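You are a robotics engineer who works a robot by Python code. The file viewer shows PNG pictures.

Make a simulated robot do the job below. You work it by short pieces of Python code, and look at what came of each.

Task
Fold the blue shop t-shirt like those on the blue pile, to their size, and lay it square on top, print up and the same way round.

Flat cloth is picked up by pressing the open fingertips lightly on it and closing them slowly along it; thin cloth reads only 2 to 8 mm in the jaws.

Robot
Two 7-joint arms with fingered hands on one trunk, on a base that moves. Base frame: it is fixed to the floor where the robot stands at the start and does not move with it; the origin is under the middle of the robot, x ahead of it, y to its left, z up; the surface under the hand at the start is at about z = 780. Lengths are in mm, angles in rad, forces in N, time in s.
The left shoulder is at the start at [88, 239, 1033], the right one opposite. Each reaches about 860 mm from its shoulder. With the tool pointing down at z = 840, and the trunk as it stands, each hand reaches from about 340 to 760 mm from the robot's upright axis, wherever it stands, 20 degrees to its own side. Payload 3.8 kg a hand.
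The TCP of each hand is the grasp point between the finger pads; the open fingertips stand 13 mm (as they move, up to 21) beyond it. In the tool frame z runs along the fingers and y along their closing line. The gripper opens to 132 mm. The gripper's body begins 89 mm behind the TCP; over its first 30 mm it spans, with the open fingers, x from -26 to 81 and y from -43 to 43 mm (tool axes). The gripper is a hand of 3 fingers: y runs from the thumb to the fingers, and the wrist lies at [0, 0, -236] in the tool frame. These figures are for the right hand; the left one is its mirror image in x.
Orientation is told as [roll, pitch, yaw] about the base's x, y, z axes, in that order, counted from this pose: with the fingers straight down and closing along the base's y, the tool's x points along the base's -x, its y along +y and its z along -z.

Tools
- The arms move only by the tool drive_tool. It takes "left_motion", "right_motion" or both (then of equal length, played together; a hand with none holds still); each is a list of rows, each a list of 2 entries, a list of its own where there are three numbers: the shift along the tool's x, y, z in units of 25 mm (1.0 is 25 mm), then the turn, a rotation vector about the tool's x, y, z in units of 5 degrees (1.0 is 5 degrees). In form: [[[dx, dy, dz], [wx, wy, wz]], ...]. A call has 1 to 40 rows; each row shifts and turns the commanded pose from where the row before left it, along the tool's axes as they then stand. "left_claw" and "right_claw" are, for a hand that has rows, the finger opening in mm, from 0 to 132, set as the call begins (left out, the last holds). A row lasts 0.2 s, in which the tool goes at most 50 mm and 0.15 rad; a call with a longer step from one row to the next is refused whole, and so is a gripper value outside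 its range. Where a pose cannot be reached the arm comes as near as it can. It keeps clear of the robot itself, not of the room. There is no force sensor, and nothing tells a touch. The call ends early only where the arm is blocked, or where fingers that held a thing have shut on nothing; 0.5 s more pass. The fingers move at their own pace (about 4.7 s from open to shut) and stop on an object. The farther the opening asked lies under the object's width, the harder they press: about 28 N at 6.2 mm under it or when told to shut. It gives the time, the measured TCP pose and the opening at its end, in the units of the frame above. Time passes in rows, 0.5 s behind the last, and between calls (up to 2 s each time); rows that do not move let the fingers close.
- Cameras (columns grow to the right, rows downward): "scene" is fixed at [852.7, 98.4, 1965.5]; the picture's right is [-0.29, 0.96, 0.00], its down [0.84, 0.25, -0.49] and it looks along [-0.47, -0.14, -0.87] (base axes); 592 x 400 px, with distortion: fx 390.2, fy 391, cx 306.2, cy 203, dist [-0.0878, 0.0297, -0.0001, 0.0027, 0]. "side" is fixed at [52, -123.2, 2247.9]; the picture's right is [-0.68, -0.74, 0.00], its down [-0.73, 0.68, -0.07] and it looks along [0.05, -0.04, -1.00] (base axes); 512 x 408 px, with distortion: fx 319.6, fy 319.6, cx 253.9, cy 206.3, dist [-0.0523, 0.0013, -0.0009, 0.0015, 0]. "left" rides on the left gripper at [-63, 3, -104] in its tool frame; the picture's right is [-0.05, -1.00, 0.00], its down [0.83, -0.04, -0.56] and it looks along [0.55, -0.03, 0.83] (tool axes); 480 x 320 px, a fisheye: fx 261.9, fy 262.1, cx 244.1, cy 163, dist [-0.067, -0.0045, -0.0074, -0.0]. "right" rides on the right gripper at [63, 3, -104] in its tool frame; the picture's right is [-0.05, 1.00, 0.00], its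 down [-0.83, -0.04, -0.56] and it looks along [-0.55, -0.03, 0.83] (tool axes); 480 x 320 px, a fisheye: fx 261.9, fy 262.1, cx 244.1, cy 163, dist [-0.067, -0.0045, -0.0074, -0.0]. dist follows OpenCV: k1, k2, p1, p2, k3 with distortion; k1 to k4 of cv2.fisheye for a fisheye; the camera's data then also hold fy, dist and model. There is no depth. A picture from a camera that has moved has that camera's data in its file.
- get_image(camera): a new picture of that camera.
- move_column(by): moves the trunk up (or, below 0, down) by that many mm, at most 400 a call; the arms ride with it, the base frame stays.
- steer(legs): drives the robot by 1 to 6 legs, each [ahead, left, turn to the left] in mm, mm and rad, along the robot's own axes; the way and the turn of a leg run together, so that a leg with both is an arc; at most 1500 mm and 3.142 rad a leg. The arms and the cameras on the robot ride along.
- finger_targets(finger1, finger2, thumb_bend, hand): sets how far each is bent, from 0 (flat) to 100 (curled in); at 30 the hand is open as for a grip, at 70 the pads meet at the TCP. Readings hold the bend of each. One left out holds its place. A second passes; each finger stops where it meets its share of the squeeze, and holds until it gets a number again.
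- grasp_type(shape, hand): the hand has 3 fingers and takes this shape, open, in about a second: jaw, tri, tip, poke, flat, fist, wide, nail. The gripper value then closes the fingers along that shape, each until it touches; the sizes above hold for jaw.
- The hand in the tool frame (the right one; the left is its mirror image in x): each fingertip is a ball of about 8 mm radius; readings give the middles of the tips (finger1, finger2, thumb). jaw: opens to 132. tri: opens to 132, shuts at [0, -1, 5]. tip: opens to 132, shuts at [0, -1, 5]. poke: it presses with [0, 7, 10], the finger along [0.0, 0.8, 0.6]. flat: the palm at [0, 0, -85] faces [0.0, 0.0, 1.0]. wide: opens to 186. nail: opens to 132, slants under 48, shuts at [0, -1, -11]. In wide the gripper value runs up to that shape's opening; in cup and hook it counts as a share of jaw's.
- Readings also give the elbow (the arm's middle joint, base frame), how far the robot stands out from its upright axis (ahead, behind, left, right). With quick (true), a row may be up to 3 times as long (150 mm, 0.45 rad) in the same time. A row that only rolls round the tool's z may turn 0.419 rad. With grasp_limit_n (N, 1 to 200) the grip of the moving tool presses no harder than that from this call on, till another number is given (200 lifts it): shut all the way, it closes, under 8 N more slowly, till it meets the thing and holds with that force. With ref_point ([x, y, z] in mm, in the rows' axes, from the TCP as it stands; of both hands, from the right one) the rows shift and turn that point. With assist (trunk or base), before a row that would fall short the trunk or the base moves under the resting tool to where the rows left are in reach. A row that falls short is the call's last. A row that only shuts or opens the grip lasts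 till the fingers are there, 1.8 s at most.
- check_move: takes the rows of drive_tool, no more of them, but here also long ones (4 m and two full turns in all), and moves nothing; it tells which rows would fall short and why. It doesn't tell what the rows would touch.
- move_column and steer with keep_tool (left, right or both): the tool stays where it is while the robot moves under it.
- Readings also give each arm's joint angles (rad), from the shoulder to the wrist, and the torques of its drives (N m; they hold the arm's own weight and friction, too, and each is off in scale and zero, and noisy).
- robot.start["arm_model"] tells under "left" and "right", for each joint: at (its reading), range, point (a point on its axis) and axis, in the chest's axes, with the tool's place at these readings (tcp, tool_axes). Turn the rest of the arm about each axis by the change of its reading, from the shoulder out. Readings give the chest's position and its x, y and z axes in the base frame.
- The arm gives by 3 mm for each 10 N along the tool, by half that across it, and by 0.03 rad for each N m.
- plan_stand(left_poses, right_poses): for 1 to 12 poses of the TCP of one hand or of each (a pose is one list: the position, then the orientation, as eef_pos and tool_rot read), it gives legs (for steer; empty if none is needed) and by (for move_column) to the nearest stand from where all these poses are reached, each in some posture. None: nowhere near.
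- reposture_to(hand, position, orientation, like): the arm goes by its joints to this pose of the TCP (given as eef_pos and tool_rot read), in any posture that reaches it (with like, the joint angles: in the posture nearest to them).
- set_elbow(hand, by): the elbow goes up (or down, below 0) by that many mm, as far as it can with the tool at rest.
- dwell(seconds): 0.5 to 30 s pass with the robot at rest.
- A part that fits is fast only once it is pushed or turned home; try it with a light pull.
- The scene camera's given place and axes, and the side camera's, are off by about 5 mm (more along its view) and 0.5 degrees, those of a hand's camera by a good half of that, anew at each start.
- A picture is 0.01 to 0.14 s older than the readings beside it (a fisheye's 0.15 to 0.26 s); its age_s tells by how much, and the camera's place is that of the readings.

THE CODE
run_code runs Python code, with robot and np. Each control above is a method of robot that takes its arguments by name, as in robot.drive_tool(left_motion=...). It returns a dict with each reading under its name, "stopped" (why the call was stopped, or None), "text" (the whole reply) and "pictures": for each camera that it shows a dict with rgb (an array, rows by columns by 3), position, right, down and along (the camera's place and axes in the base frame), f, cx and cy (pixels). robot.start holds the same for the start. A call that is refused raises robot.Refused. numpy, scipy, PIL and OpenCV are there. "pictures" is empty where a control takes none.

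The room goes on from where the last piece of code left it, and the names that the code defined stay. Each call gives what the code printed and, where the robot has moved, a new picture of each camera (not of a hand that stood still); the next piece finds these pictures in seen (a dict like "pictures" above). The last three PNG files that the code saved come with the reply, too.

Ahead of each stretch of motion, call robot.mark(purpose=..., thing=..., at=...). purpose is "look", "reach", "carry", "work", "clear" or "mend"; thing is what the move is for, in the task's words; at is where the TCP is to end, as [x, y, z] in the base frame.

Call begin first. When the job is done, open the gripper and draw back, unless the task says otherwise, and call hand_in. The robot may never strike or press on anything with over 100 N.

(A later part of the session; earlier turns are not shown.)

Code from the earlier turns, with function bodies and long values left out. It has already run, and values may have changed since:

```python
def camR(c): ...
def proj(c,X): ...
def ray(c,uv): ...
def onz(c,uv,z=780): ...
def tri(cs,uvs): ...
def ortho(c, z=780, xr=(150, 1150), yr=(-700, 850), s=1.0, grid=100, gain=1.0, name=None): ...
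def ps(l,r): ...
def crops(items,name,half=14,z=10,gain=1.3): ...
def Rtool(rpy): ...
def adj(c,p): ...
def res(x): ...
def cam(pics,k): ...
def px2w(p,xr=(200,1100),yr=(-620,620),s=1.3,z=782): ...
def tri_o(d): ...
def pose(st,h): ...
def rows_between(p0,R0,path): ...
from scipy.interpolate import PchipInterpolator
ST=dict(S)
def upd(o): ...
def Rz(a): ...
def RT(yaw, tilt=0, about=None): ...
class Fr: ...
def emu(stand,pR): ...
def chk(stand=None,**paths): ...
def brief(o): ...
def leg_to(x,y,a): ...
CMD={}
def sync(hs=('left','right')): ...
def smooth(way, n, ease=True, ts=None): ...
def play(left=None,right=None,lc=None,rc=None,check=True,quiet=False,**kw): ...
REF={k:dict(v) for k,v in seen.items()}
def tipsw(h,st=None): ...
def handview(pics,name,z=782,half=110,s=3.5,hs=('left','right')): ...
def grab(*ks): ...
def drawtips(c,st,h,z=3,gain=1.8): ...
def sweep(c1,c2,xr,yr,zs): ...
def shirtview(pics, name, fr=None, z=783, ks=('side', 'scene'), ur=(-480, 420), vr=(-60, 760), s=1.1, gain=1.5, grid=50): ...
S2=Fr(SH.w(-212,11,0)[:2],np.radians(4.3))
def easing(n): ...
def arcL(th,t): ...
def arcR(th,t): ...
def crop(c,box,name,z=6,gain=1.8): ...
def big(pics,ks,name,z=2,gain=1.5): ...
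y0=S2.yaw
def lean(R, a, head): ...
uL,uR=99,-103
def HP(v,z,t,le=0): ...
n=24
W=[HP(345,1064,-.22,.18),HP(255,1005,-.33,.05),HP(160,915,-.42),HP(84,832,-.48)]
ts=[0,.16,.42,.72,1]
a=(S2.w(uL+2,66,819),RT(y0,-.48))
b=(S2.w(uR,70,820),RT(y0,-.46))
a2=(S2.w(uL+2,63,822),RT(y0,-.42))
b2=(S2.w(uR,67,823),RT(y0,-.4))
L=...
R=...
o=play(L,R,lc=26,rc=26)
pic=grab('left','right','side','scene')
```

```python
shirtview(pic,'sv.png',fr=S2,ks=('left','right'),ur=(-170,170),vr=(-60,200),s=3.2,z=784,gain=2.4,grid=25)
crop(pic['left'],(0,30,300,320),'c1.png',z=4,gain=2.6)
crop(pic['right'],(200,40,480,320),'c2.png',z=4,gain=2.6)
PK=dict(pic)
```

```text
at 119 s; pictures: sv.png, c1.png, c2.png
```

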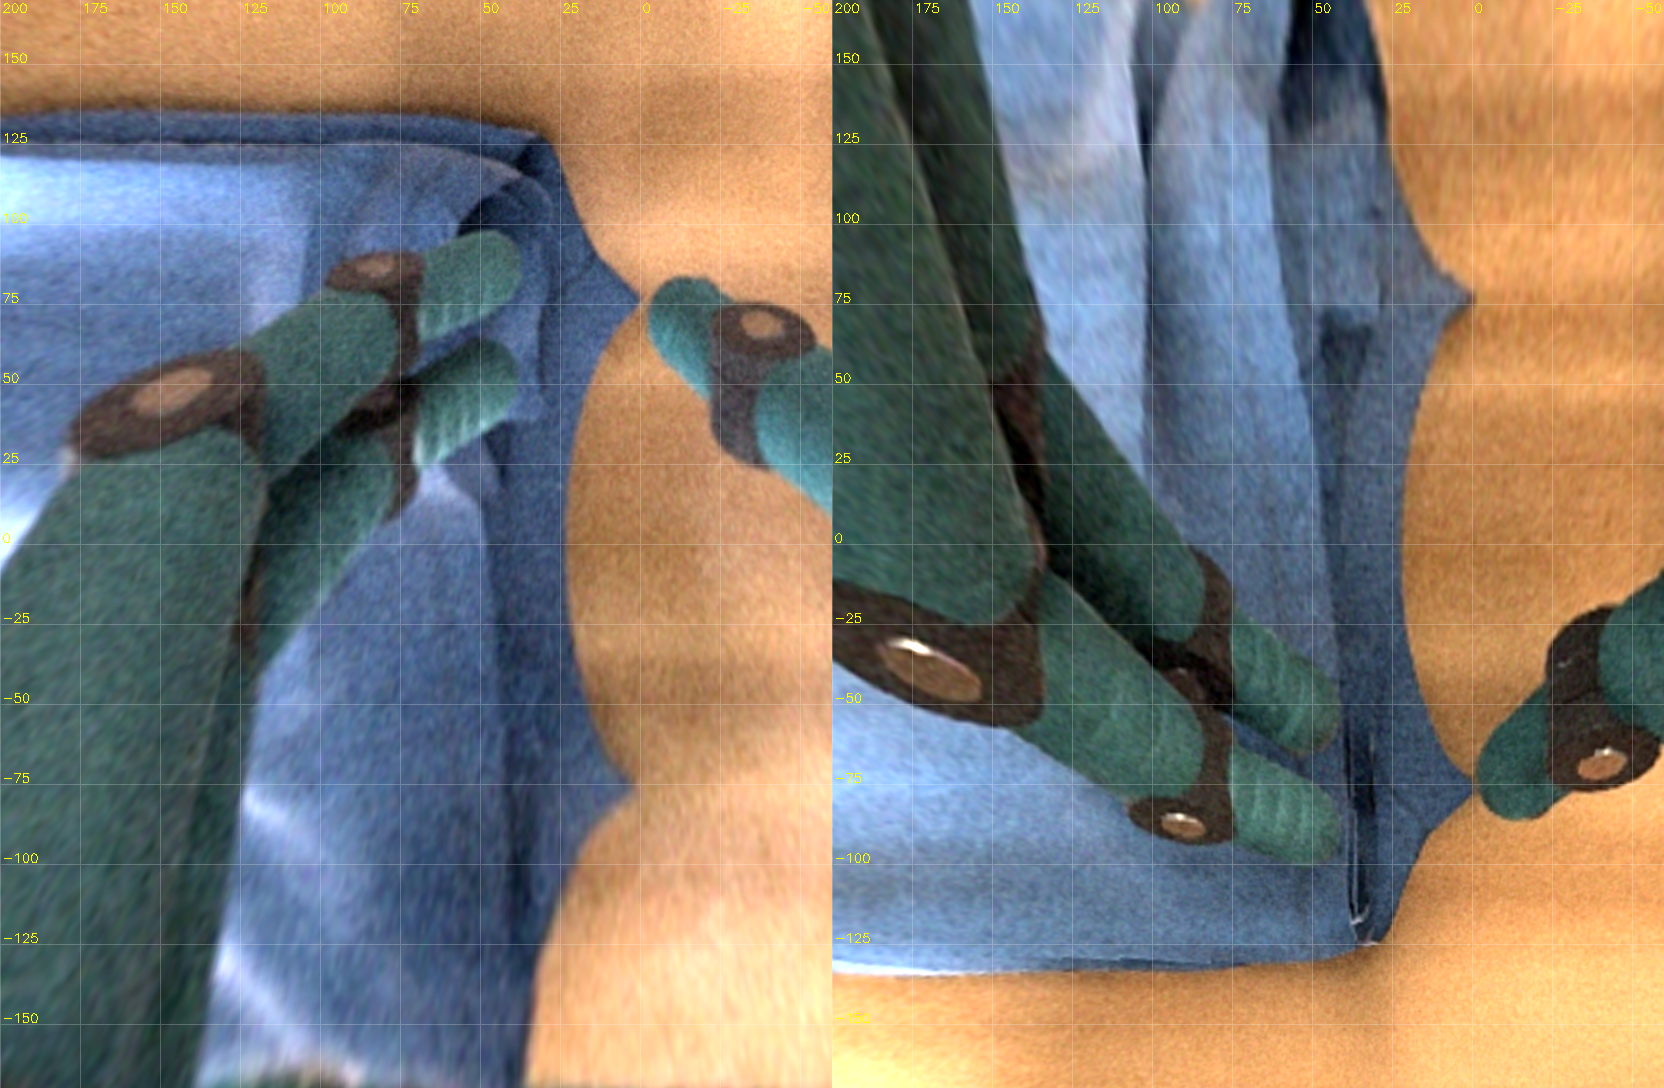

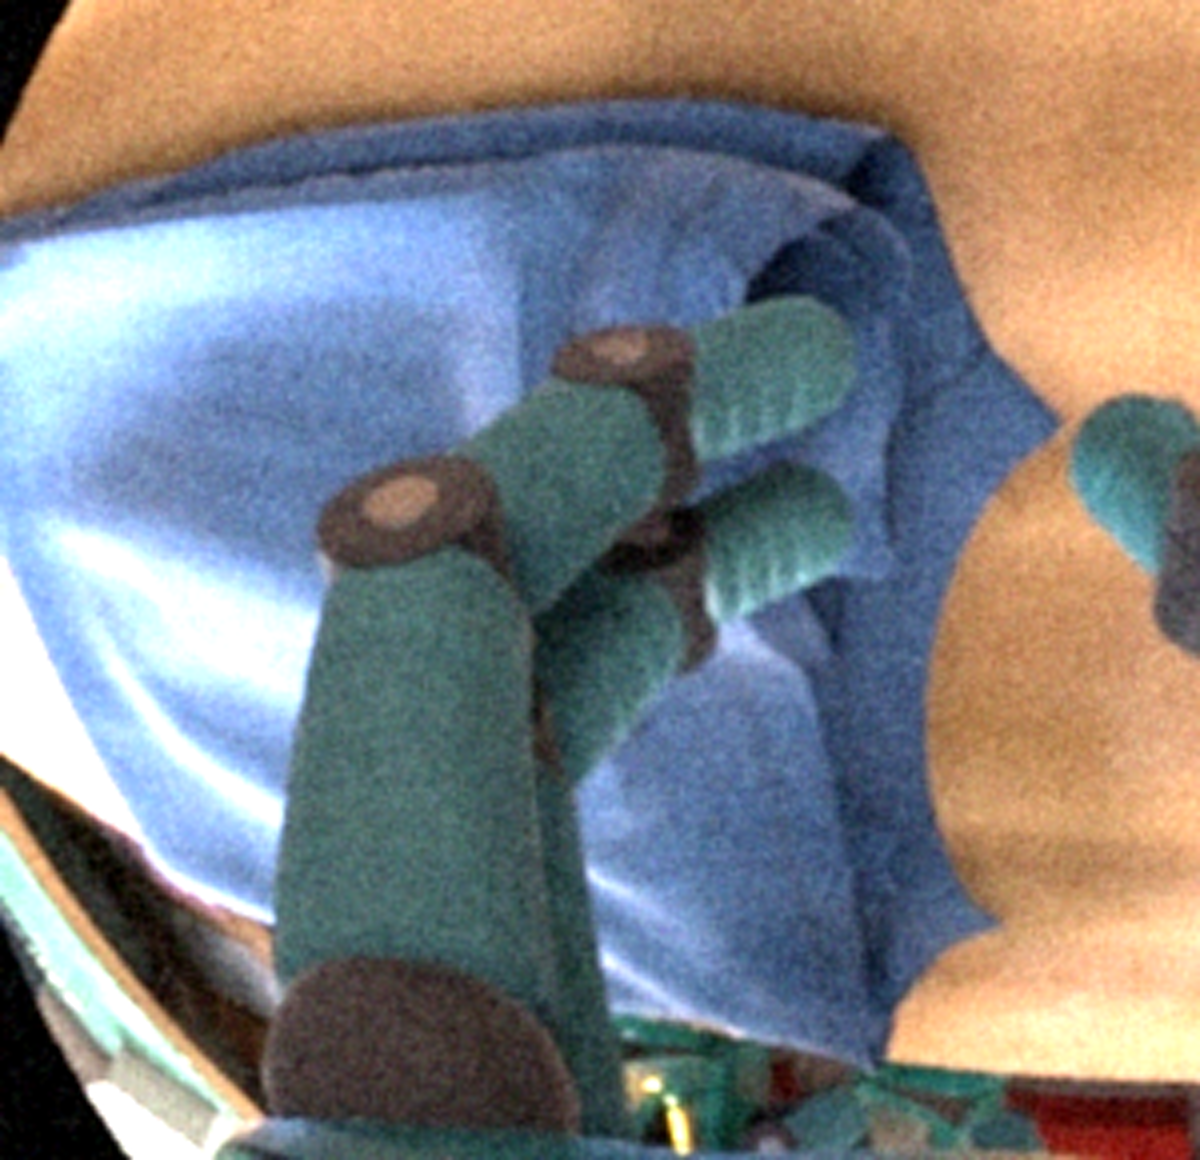

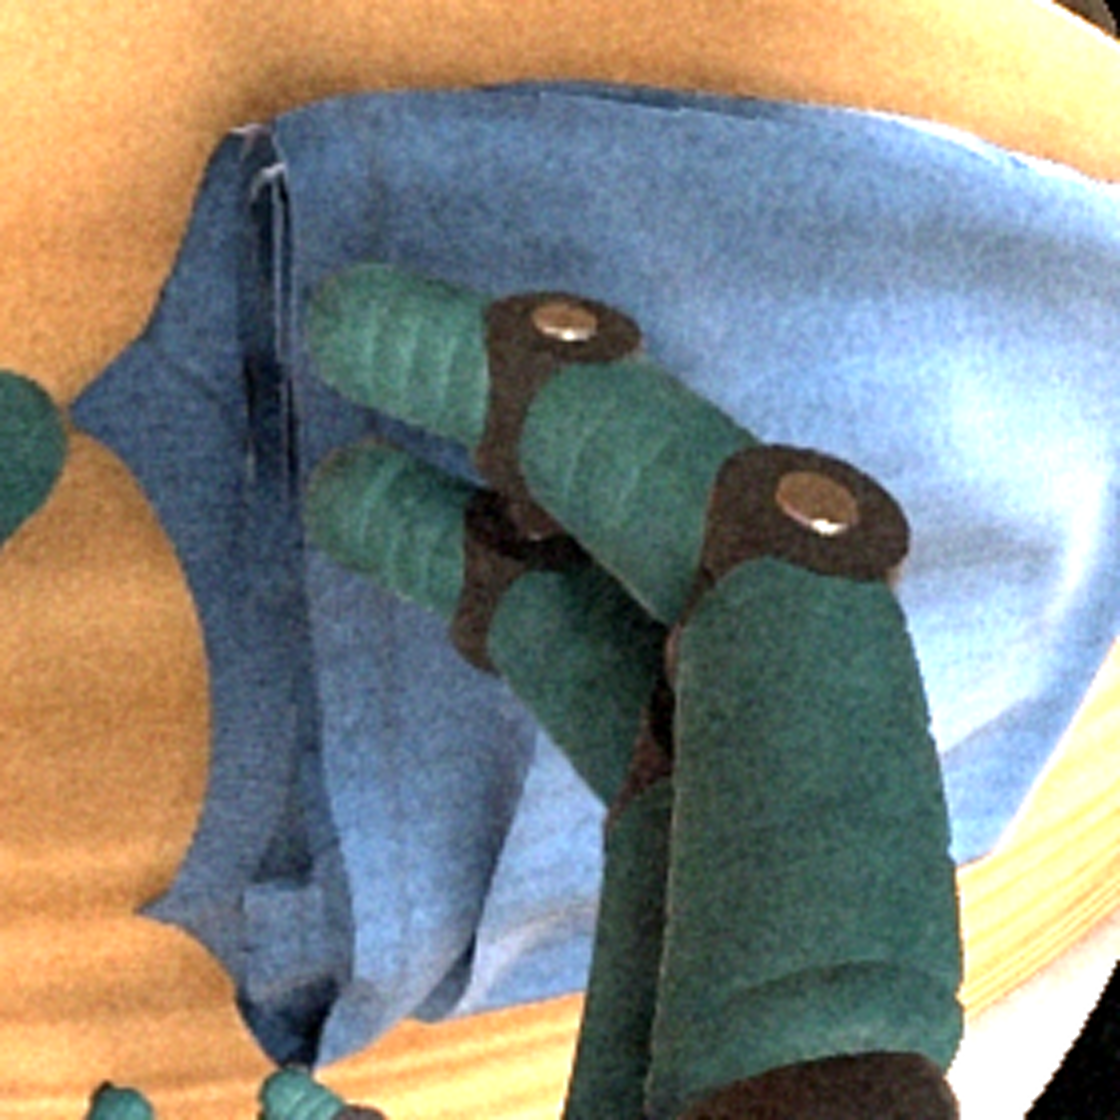

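```python
def pin(u,vf,s,phi,zt,press=2.5):
    # finger tips at v=vf, thumb on the table; wrist leans to the thumb side by phi
    v=vf-(s/2)*np.cos(phi)-5*np.sin(phi); z=zt-press+8+3.7*np.cos(phi)+(s/2)*np.sin(phi)
    return S2.w(u,v,z),RT(y0,-phi)
a=pin(102,86,76,.13,782); b=pin(-103,85,76,.13,780.8)
robot.mark(purpose='reach',thing='folded blue t-shirt (shoulder corners, all layers)',at=a[0].tolist())
n=11; ts=[0,.55,1]
o=play(smooth([CMD['left'],(a[0]+[0,-2,28],a[1]),a],n,ts=ts),smooth([CMD['right'],(b[0]+[0,-2,28],b[1]),b],n,ts=ts),lc=60,rc=60)
for h in ['left','right']: print(h,[(S2.l(t).tolist(),round(t[2]-8,1)) for t in tipsw(h)])
pic=grab('left','right'); big(pic,['left','right'],'hb.png',gain=2.3); handview(pic,'hv.png',z=783)
```

```text
left meas-cmd [ 0.6 -0.6  4.5] [-0.006 -0.002 -0.002]
right meas-cmd [-0.8  0.5  3.1] [-0.006 -0.002 -0.   ]
stopped: None t 122.0 base [-2.9, -62.4, 0.045] chest [41.7, -59.9, 1044.1]
left [556.5, -98.3, 800.6] [0.124, -0.002, 0.073] open 59.5 tips [[-12.2, 38.3, 4.5], [12.7, 38.9, 4.5], [0.2, -37.9, 3.6]] 
   q [2.251, 0.339, -1.677, 1.03, -1.3, 1.457, -0.421] tau [18.41, 1.98, 2.49, -1.42, 0.03, -0.08, -0.06] elbow [393.9, 115.1, 1091.9]
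right [350.7, -113.6, 798.0] [0.124, -0.002, 0.075] open 59.8 tips [[12.6, 37.8, 5.3], [-11.9, 38.3, 5.3], [-0.2, -38.9, 3.3]] 
   q [2.15, 1.061, -1.599, 2.354, 1.569, -1.168, 0.154] tau [15.67, 1.38, 2.93, 0.04, 0.26, 0.62, -0.15] elbow [388.0, -428.2, 1114.1]
left [([114.9, 85.6], np.float64(792.9)), ([90.0, 86.2], np.float64(792.9)), ([102.3, 9.9], np.float64(784.3))]
right [([-116.4, 85.4], np.float64(789.4)), ([-91.9, 85.9], np.float64(789.5)), ([-103.6, 9.0], np.float64(781.9))]
at 122 s; pictures: scene, right, left, side, hb.png, hv.png
```

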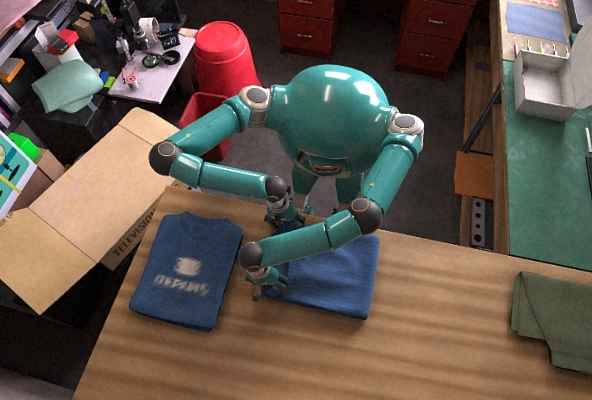

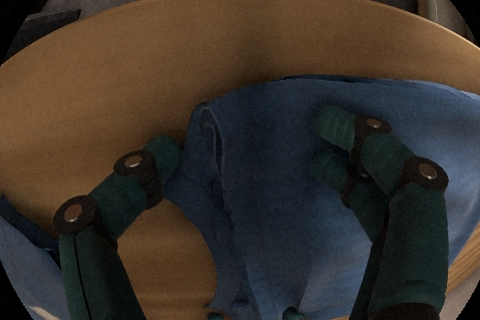

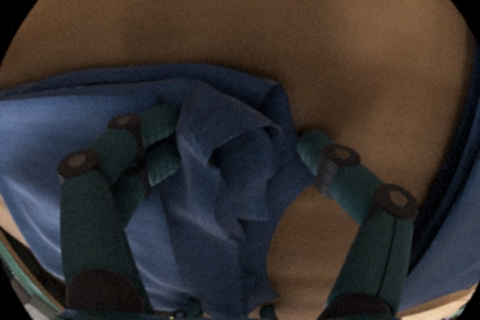

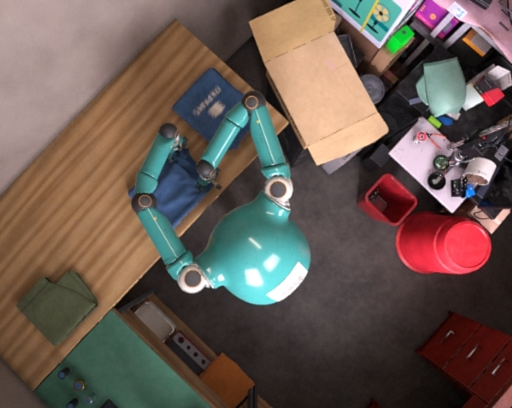

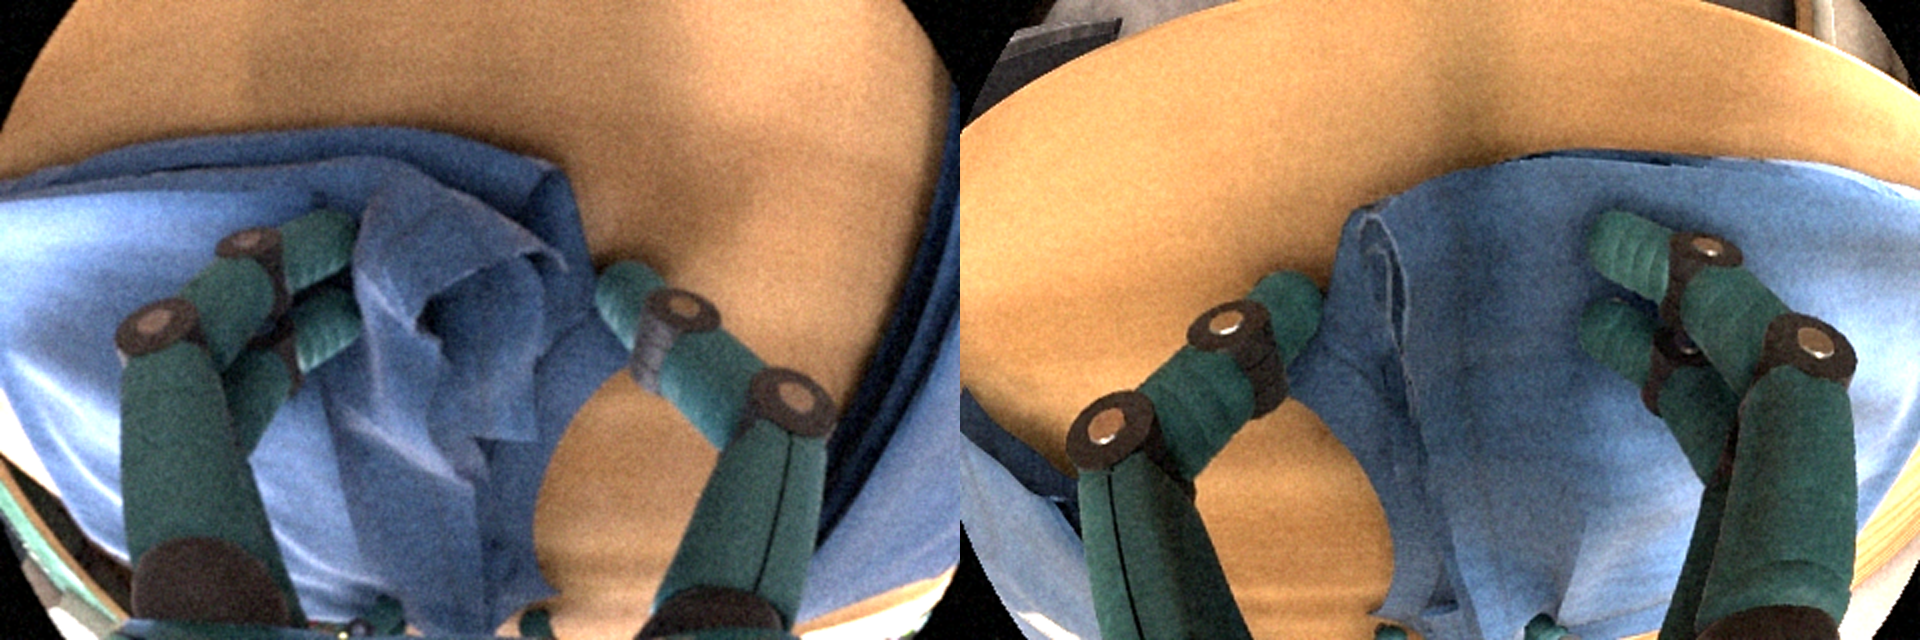

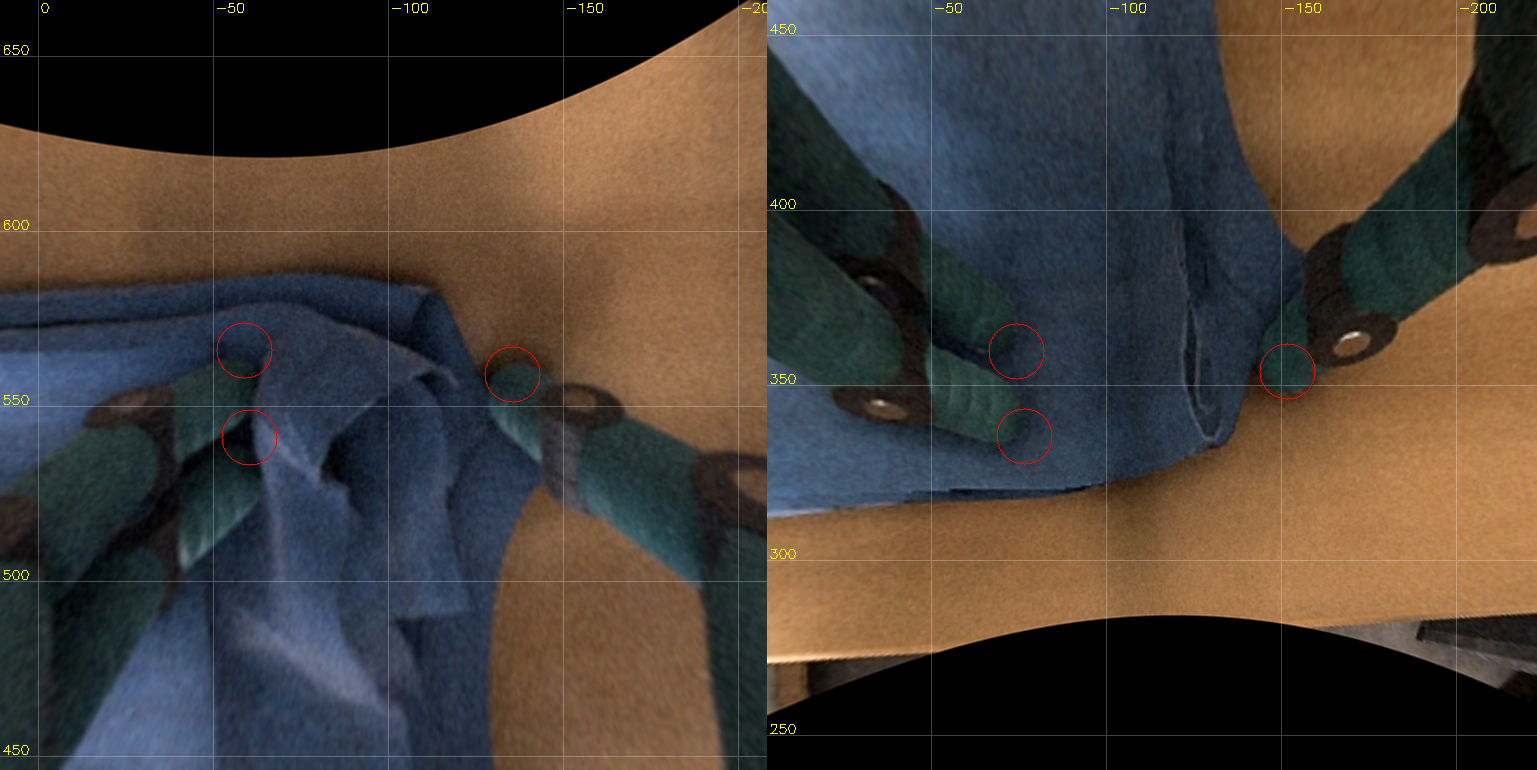

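```python
robot.mark(purpose='work',thing='folded blue t-shirt (pinch all layers)',at=pin(102,86,20,.27,783.5)[0].tolist())
ss=np.clip(76-5.6*(np.arange(1,14)+.5),19,76)
ph=np.interp(-ss,[-76,-50,-30,-19],[.13,.18,.24,.27])
L=[pin(102,86,s,p,783.3,3) for s,p in zip(ss,ph)]; R=[pin(-103,85,s,p,781,3) for s,p in zip(ss,ph)]
o=play(L,R,lc=0,rc=0)
for h in ['left','right']: print(h,[(S2.l(t).tolist(),round(t[2]-8,1)) for t in tipsw(h)])
pic=grab('left','right','scene'); big(pic,['left','right'],'hb.png',gain=2.3); crop(pic['scene'],(220,180,400,340),'c1.png',z=7,gain=2.2)
```

```text
left meas-cmd [ 0.1 -0.4  6.6] [-0.003 -0.002 -0.002]
right meas-cmd [-0.7  0.9  6. ] [-0.014 -0.01   0.002]
stopped: None t 125.1 base [-2.8, -62.3, 0.045] chest [41.4, -59.5, 1043.9]
left [553.9, -70.3, 801.0] [0.267, -0.002, 0.073] open 14.7 tips [[-12.3, 6.2, 3.9], [12.3, 6.0, 4.3], [-0.3, -16.9, 1.7]] 
   q [2.267, 0.312, -1.728, 1.005, -1.316, 1.557, -0.428] tau [16.33, 1.48, 1.76, -2.45, -0.07, -0.71, -0.05] elbow [392.1, 105.8, 1093.0]
right [348.7, -85.4, 798.1] [0.255, -0.009, 0.077] open 16.4 tips [[11.8, -6.2, 0.3], [-11.6, -7.6, 1.4], [-0.4, -26.8, 0.7]] 
   q [2.1, 1.066, -1.562, 2.36, 1.513, -1.066, 0.166] tau [11.37, 2.1, 1.77, 0.56, 0.14, 0.24, -0.15] elbow [388.0, -432.9, 1100.9]
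left [([114.4, 82.1], np.float64(790.9)), ([89.8, 82.1], np.float64(790.4)), ([102.4, 59.3], np.float64(786.9))]
right [([-115.4, 69.5], np.float64(788.1)), ([-92.0, 68.5], np.float64(786.9)), ([-103.2, 49.7], np.float64(782.7))]
at 125 s; pictures: scene, right, left, side, hb.png, c1.png
```

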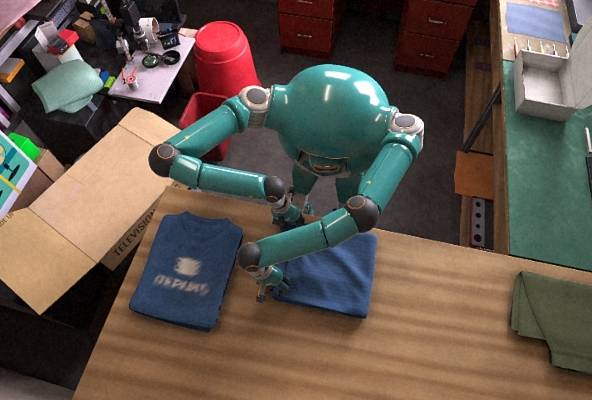

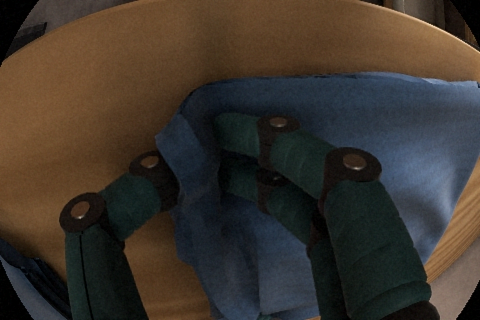

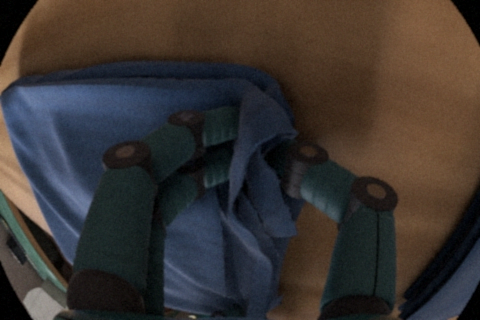

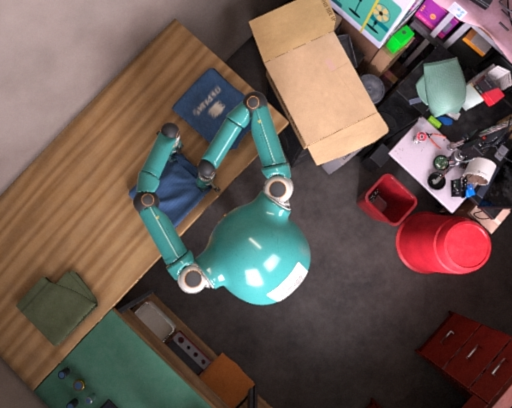

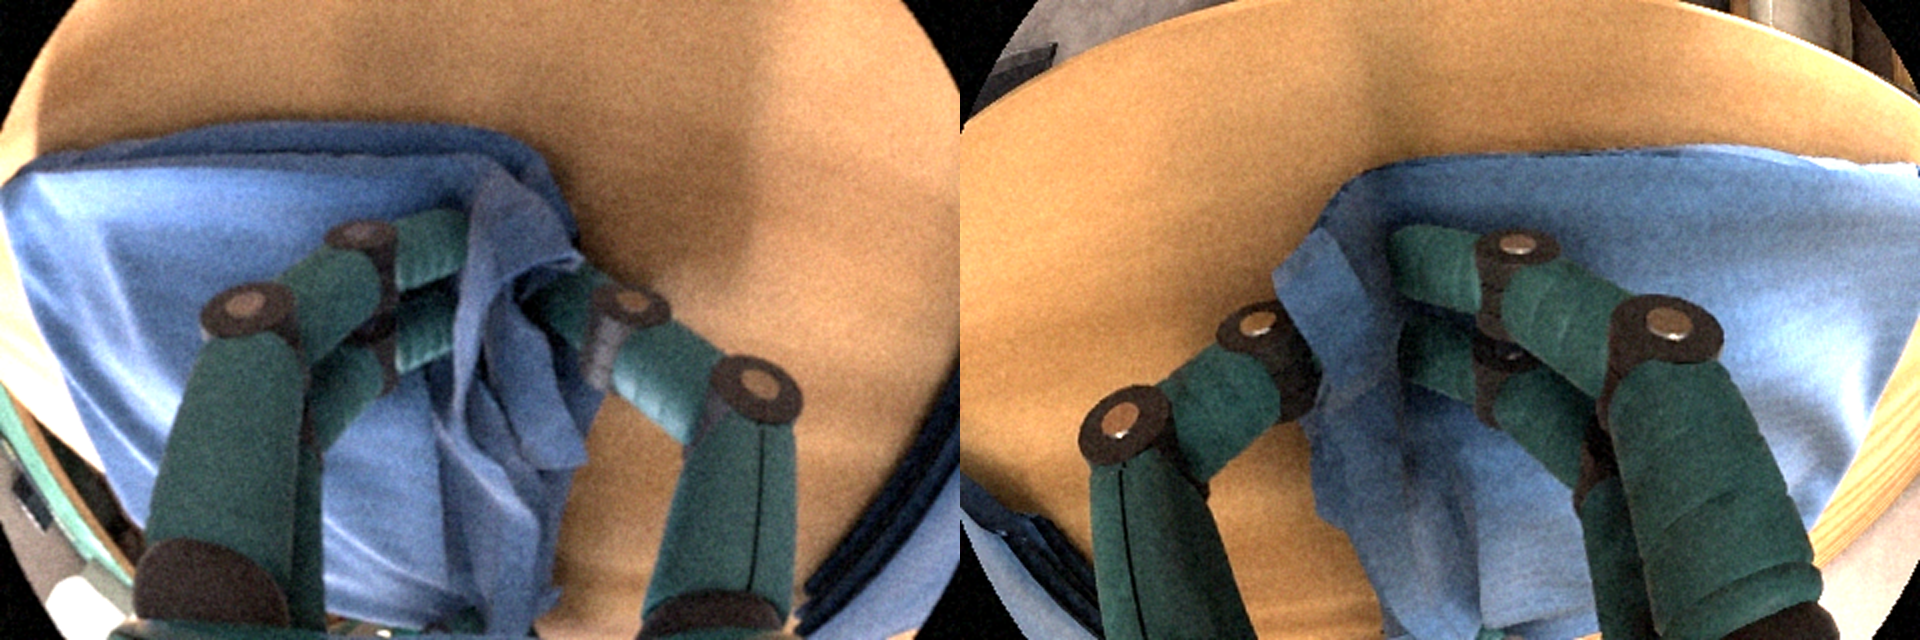

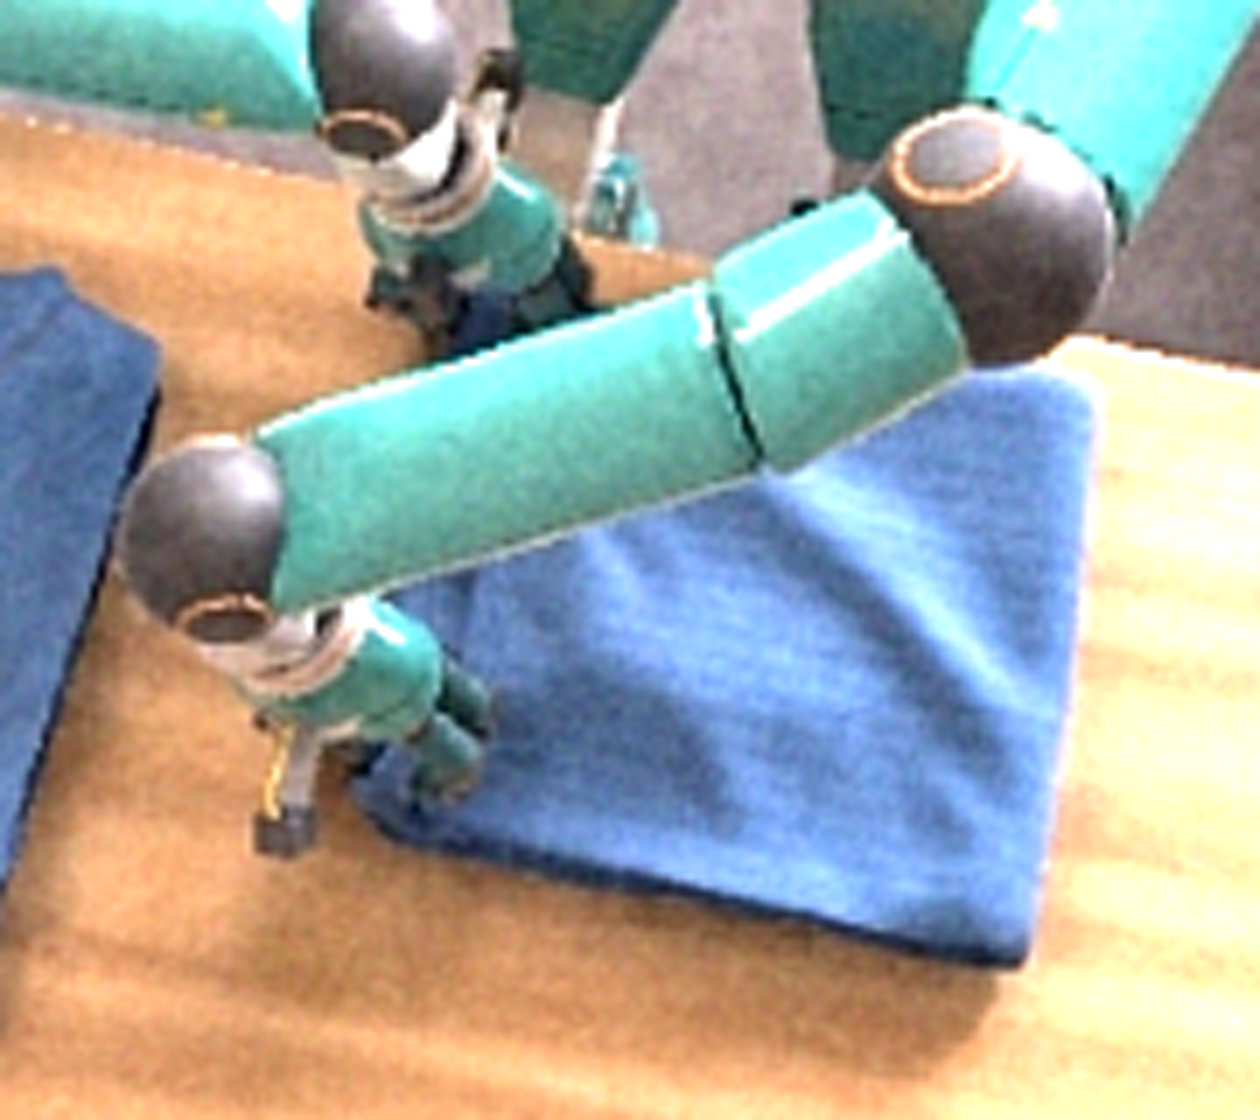

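```python
robot.mark(purpose='carry',thing='folded blue t-shirt (to the blue pile)',at=[465,-275,845])
n=8
L=smooth([CMD['left'],(S2.w(102,78,815),RT(y0,-.24)),(S2.w(102,86,865),RT(y0,-.15))],n,ts=[0,.35,1])
R=smooth([CMD['right'],(S2.w(-103,73,813),RT(y0,-.24)),(S2.w(-103,84,863),RT(y0,-.15))],n,ts=[0,.35,1])
o=play(L,R)
pic=grab('left','right','scene','side'); big(pic,['left','right'],'hb.png',gain=2.3); crop(pic['scene'],(220,180,400,340),'c1.png',z=7,gain=2.2)
PF=Fr((384,-384),np.radians(5))   # u: collar -> fold end, v: to the left
shirtview(REF,'pile.png',fr=PF,ur=(-40,400),vr=(-180,180),s=2.4,z=808,gain=1.7,grid=25)
```

```text
left meas-cmd [ 0.8  0.3 -0.1] [ 0.002  0.    -0.   ]
right meas-cmd [-0.4  0.1  0.5] [0.002 0.    0.004]
stopped: None t 127.4 base [-2.9, -62.4, 0.045] chest [42.7, -60.0, 1042.8]
left [553.8, -59.2, 864.9] [0.152, 0.0, 0.075] open 10.8 tips [[-11.6, 4.0, 4.3], [11.9, 3.2, 4.8], [-0.3, -16.9, 1.7]] 
   q [2.342, 0.482, -1.642, 1.161, -1.264, 1.559, -0.417] tau [25.04, 3.15, 4.28, -3.62, -0.09, 0.12, -0.05] elbow [391.0, 152.0, 1132.0]
right [348.3, -76.7, 863.5] [0.152, 0.0, 0.079] open 12.9 tips [[11.8, -6.1, 1.9], [-11.2, -7.1, 2.0], [-0.3, -26.7, 2.5]] 
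   q [2.286, 1.011, -1.485, 2.293, 1.775, -1.222, 0.154] tau [18.36, 3.2, 4.35, -0.91, 0.14, 0.58, -0.23] elbow [387.9, -404.9, 1149.0]
at 128 s; pictures: scene, right, left, side, hb.png, c1.png, pile.png
```

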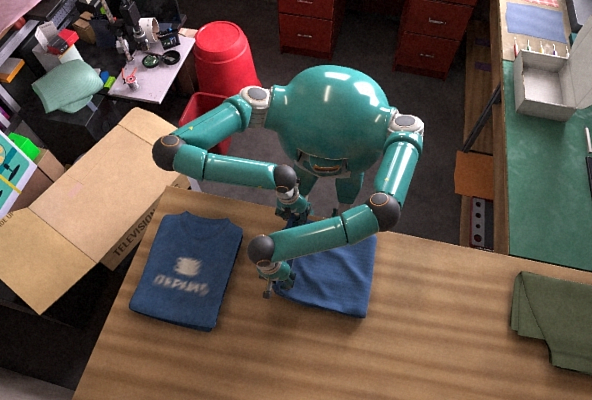

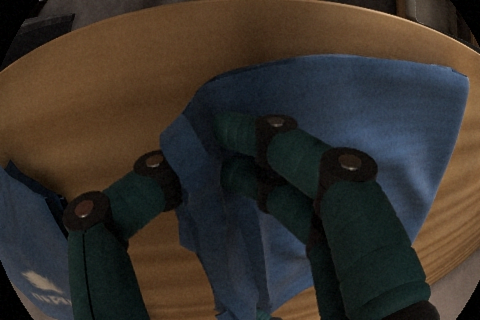

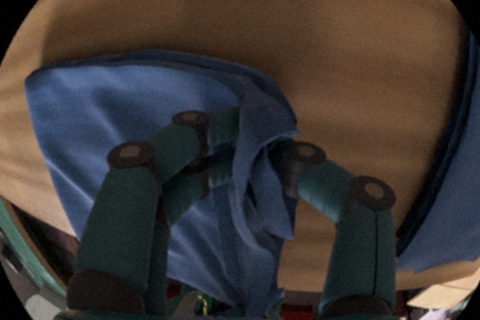

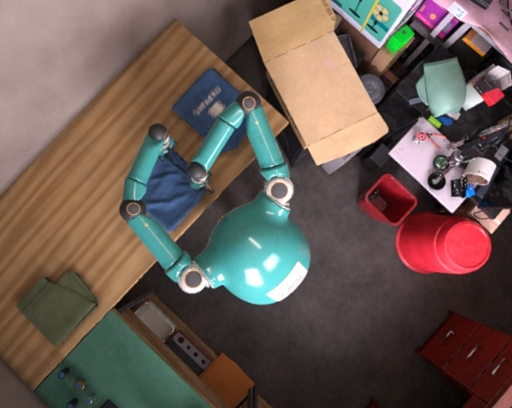

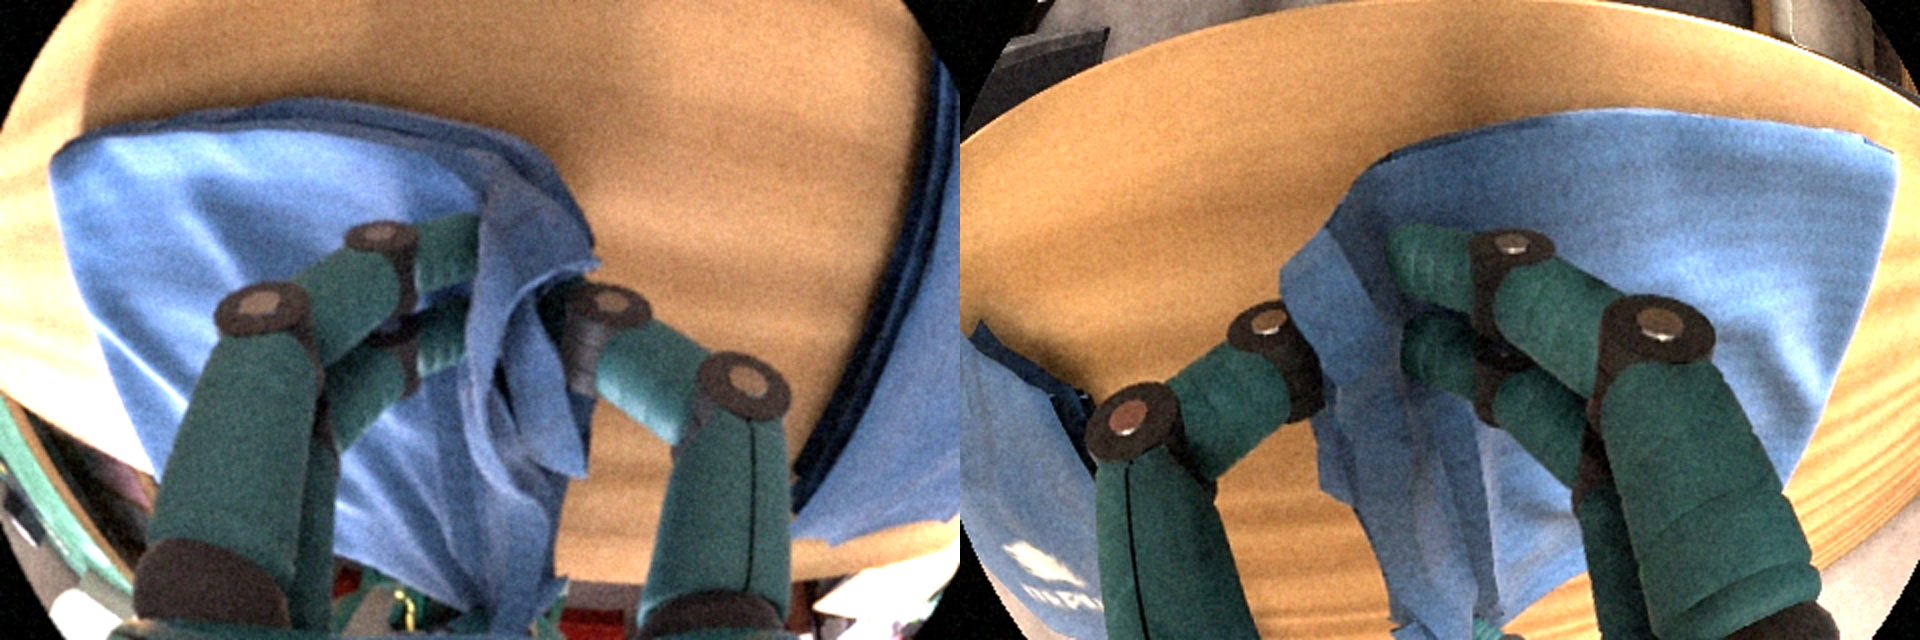

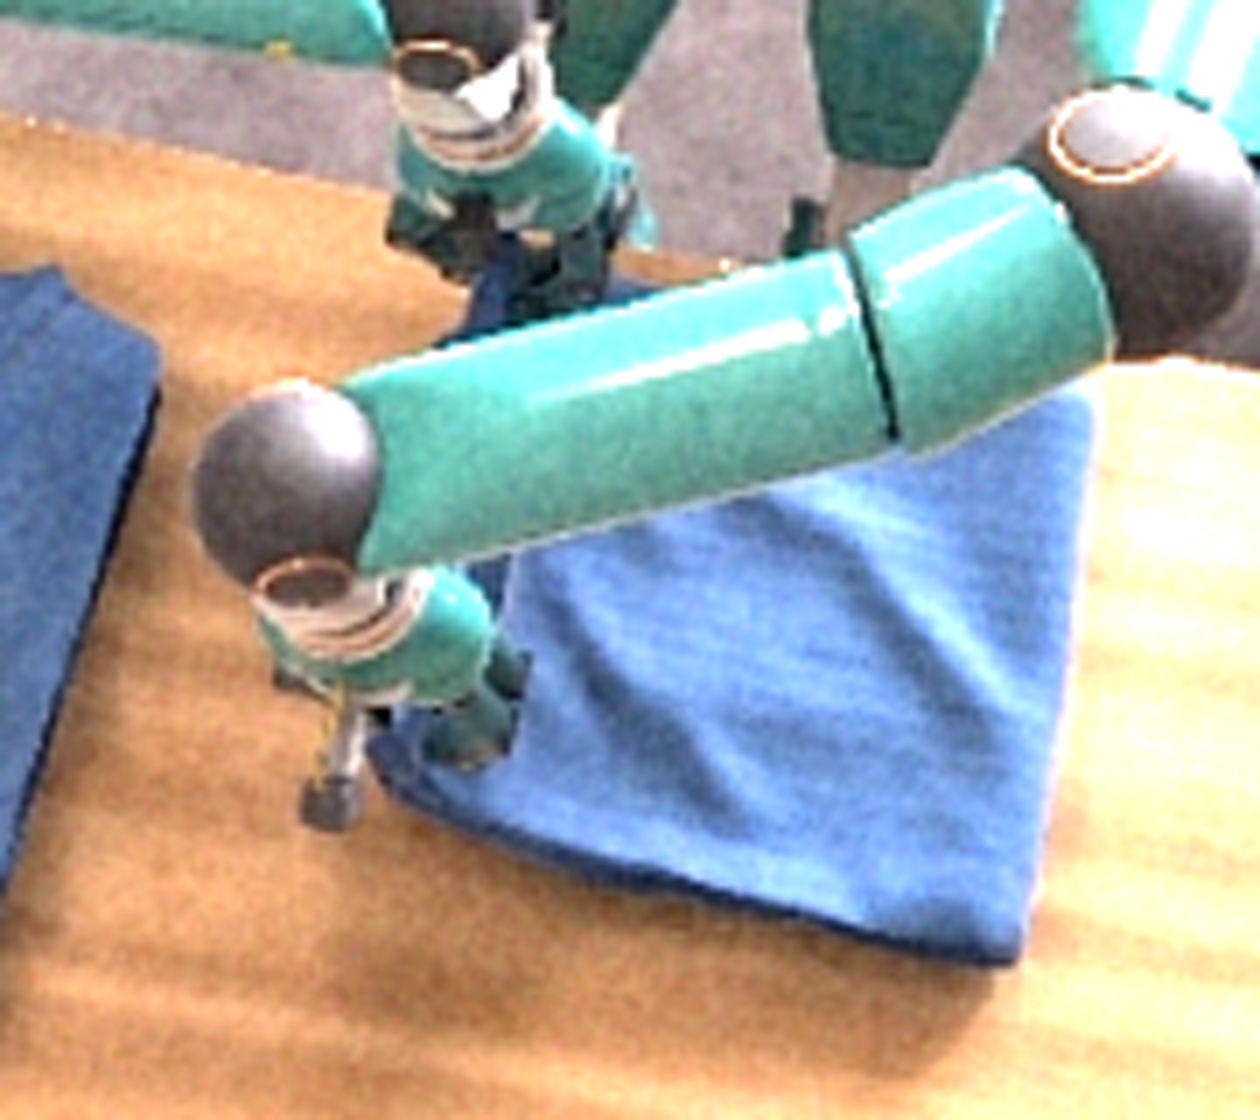

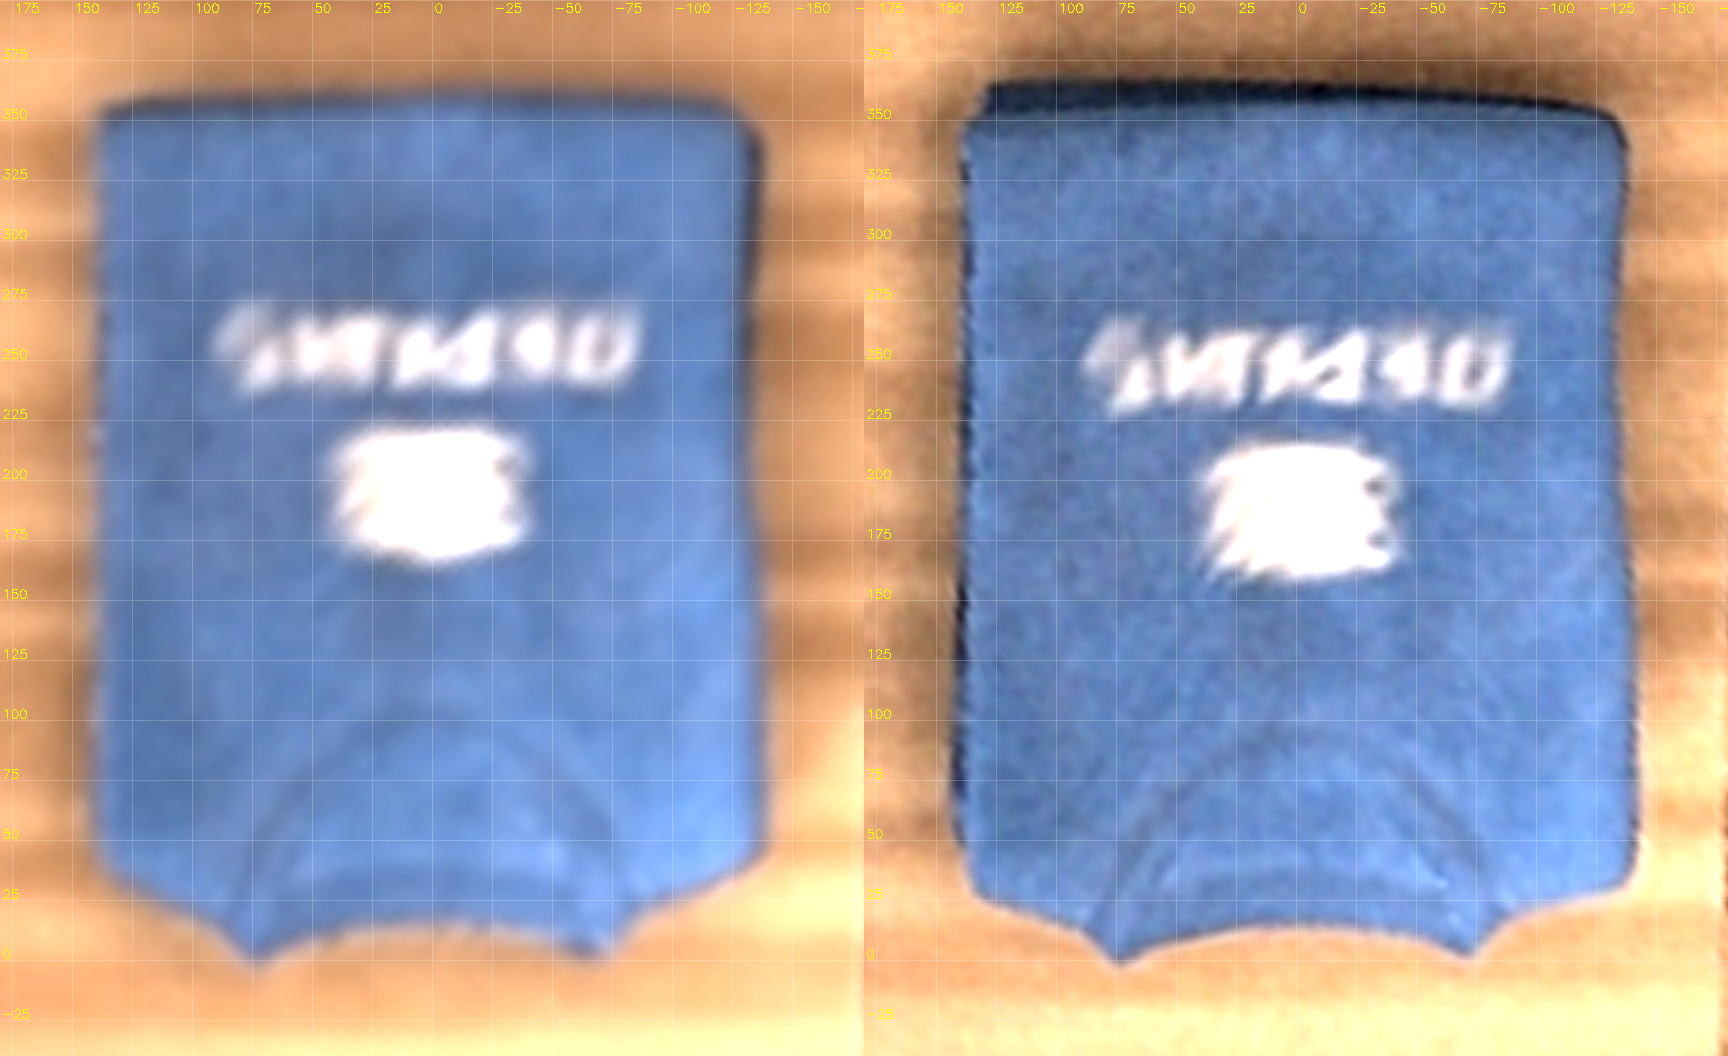

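```python
OFF={'left':np.array([0,-6.6,3.2]),'right':np.array([0,-16.6,2.2])}
def pinch_pt(h): p,R=pose(ST,h); return p+R@OFF[h]
print(pinch_pt('left'),pinch_pt('right'))
HS=102.7
def G(mid,psi,t,hs=None):
    hs=hs or HS; R=RT(psi,t); e=np.array([np.cos(psi),np.sin(psi),0]); mid=np.asarray(mid,float)
    return (mid+hs*e-R@OFF['left'],R),(mid-hs*e-R@OFF['right'],R)
def gpath(keys,ts,n,ease=True):
    K=np.array([list(k[0])+[k[1],k[2]] for k in keys],float); ts=np.asarray(ts,float)/ts[-1]
    s=easing(n) if ease else np.arange(1,n+1)/n
    V=PchipInterpolator(ts,K)(np.clip(s,0,1)); W=[G(v[:3],v[3],v[4]) for v in V]
    return [w[0] for w in W],[w[1] for w in W]
m0=(pinch_pt('left')+pinch_pt('right'))/2; pP=PF.yaw+np.pi/2
C=(-10,-318,.045); tgt=PF.w(366,2,1150); b=ST['robot x, y, heading']
mE=tgt-np.array([C[0]-b[0],C[1]-b[1],0]); print(m0,mE)
keys=[(m0,y0,-.15),((462,-50,1000),y0+.05,0),((500,-50,1105),y0+.45,.2),((600,-70,1150),y0+1.1,.55),(mE,pP,.85)]
ts=[0,.22,.45,.72,1]
Lc,Rc=gpath(keys,ts,34)
print(chk(None,left=Lc,right=Rc))
k2=[(tgt,pP,.85),(PF.w(362,2,1100),pP,.8),(PF.w(230,2,975),pP,.7),(PF.w(80,2,842),pP,.55),(PF.w(20,2,845),pP,.1),(PF.w(-10,2,900),pP,0)]
W=[G(*k) for k in k2]
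print(chk(C,left=[w[0] for w in W],right=[w[1] for w in W]))
def maxstep(h,pa):
    r=rows_between(*CMD[h],pa); return max(np.linalg.norm(a[0])*25 for a in r),max(np.linalg.norm(a[1])*np.radians(5) for a in r)
print(maxstep('left',Lc),maxstep('right',Rc),Lc[0][0],CMD['left'][0],Rc[0][0],CMD['right'][0])
```

```text
[554.25252855 -65.2223965  860.73755381] [349.5686433  -92.72535441 858.81187029]
[451.91058592 -78.97387546 859.77471205] [ 755.53294802  -94.50860876 1150.        ]
every row is in reach
every row is in reach
(np.float64(24.506630684353727), np.float64(0.14459231455496188)) (np.float64(32.72471361193508), np.float64(0.14459231455496188)) [553.88871915 -63.45745275 870.35556889] [552.99918696 -59.48326362 865.        ] [348.31467836 -68.8675535  870.80785493] [348.72619205 -76.84827289 863.        ]
at 128 s; pictures: scene, side
```

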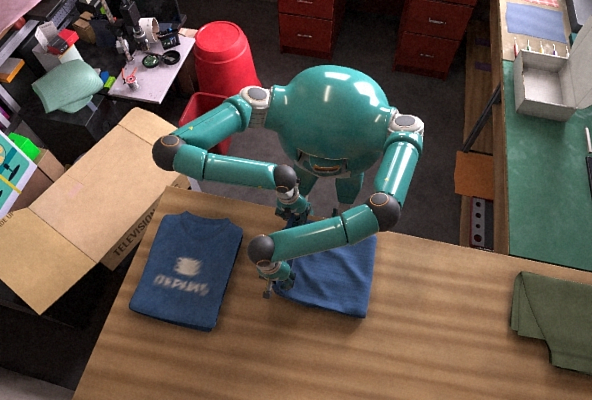

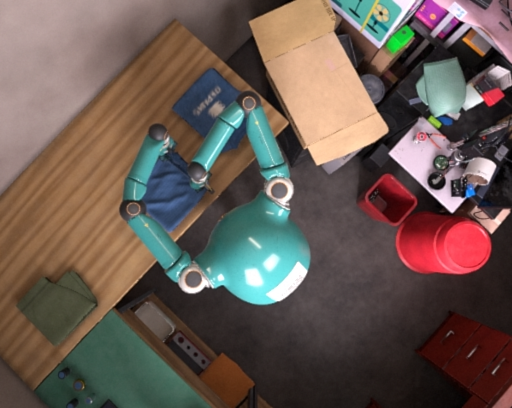

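```python
Lc,Rc=gpath(keys,ts,40)
o=play(Lc,Rc)
pic=grab('left','right','scene','side'); big(pic,['left','right'],'hb.png',gain=2.3); crop(pic['scene'],(130,200,360,400),'c1.png',z=6,gain=2.0)
```

```text
left meas-cmd [ 0.6  0.2 -0.5] [ 0.004  0.002 -0.004]
right meas-cmd [-0.3 -0.3 -0.6] [0.002 0.    0.002]
stopped: None t 136.0 base [-2.9, -62.4, 0.045] chest [42.8, -60.0, 1042.9]
left [740.4, 7.4, 1146.7] [-0.848, -0.004, 1.654] open 9.4 tips [[-11.7, 1.1, 3.1], [12.4, -0.5, 3.1], [-0.3, -16.9, 1.7]] 
   q [2.677, 0.651, -1.754, 0.979, -1.599, 1.192, 0.965] tau [23.67, 2.61, 3.25, -5.21, -0.6, -0.29, -0.04] elbow [343.2, 184.7, 1241.0]
right [751.6, -198.2, 1138.4] [-0.85, -0.002, 1.66] open 11.9 tips [[12.1, -7.6, 0.9], [-12.4, -6.2, 1.4], [-0.3, -25.3, 1.8]] 
   q [2.424, 1.044, -1.356, 1.258, 1.328, -1.265, -2.381] tau [23.44, 2.94, 4.97, -0.81, -0.71, 1.26, -0.2] elbow [371.0, -406.1, 1189.8]
at 136 s; pictures: scene, right, left, side, hb.png, c1.png
```

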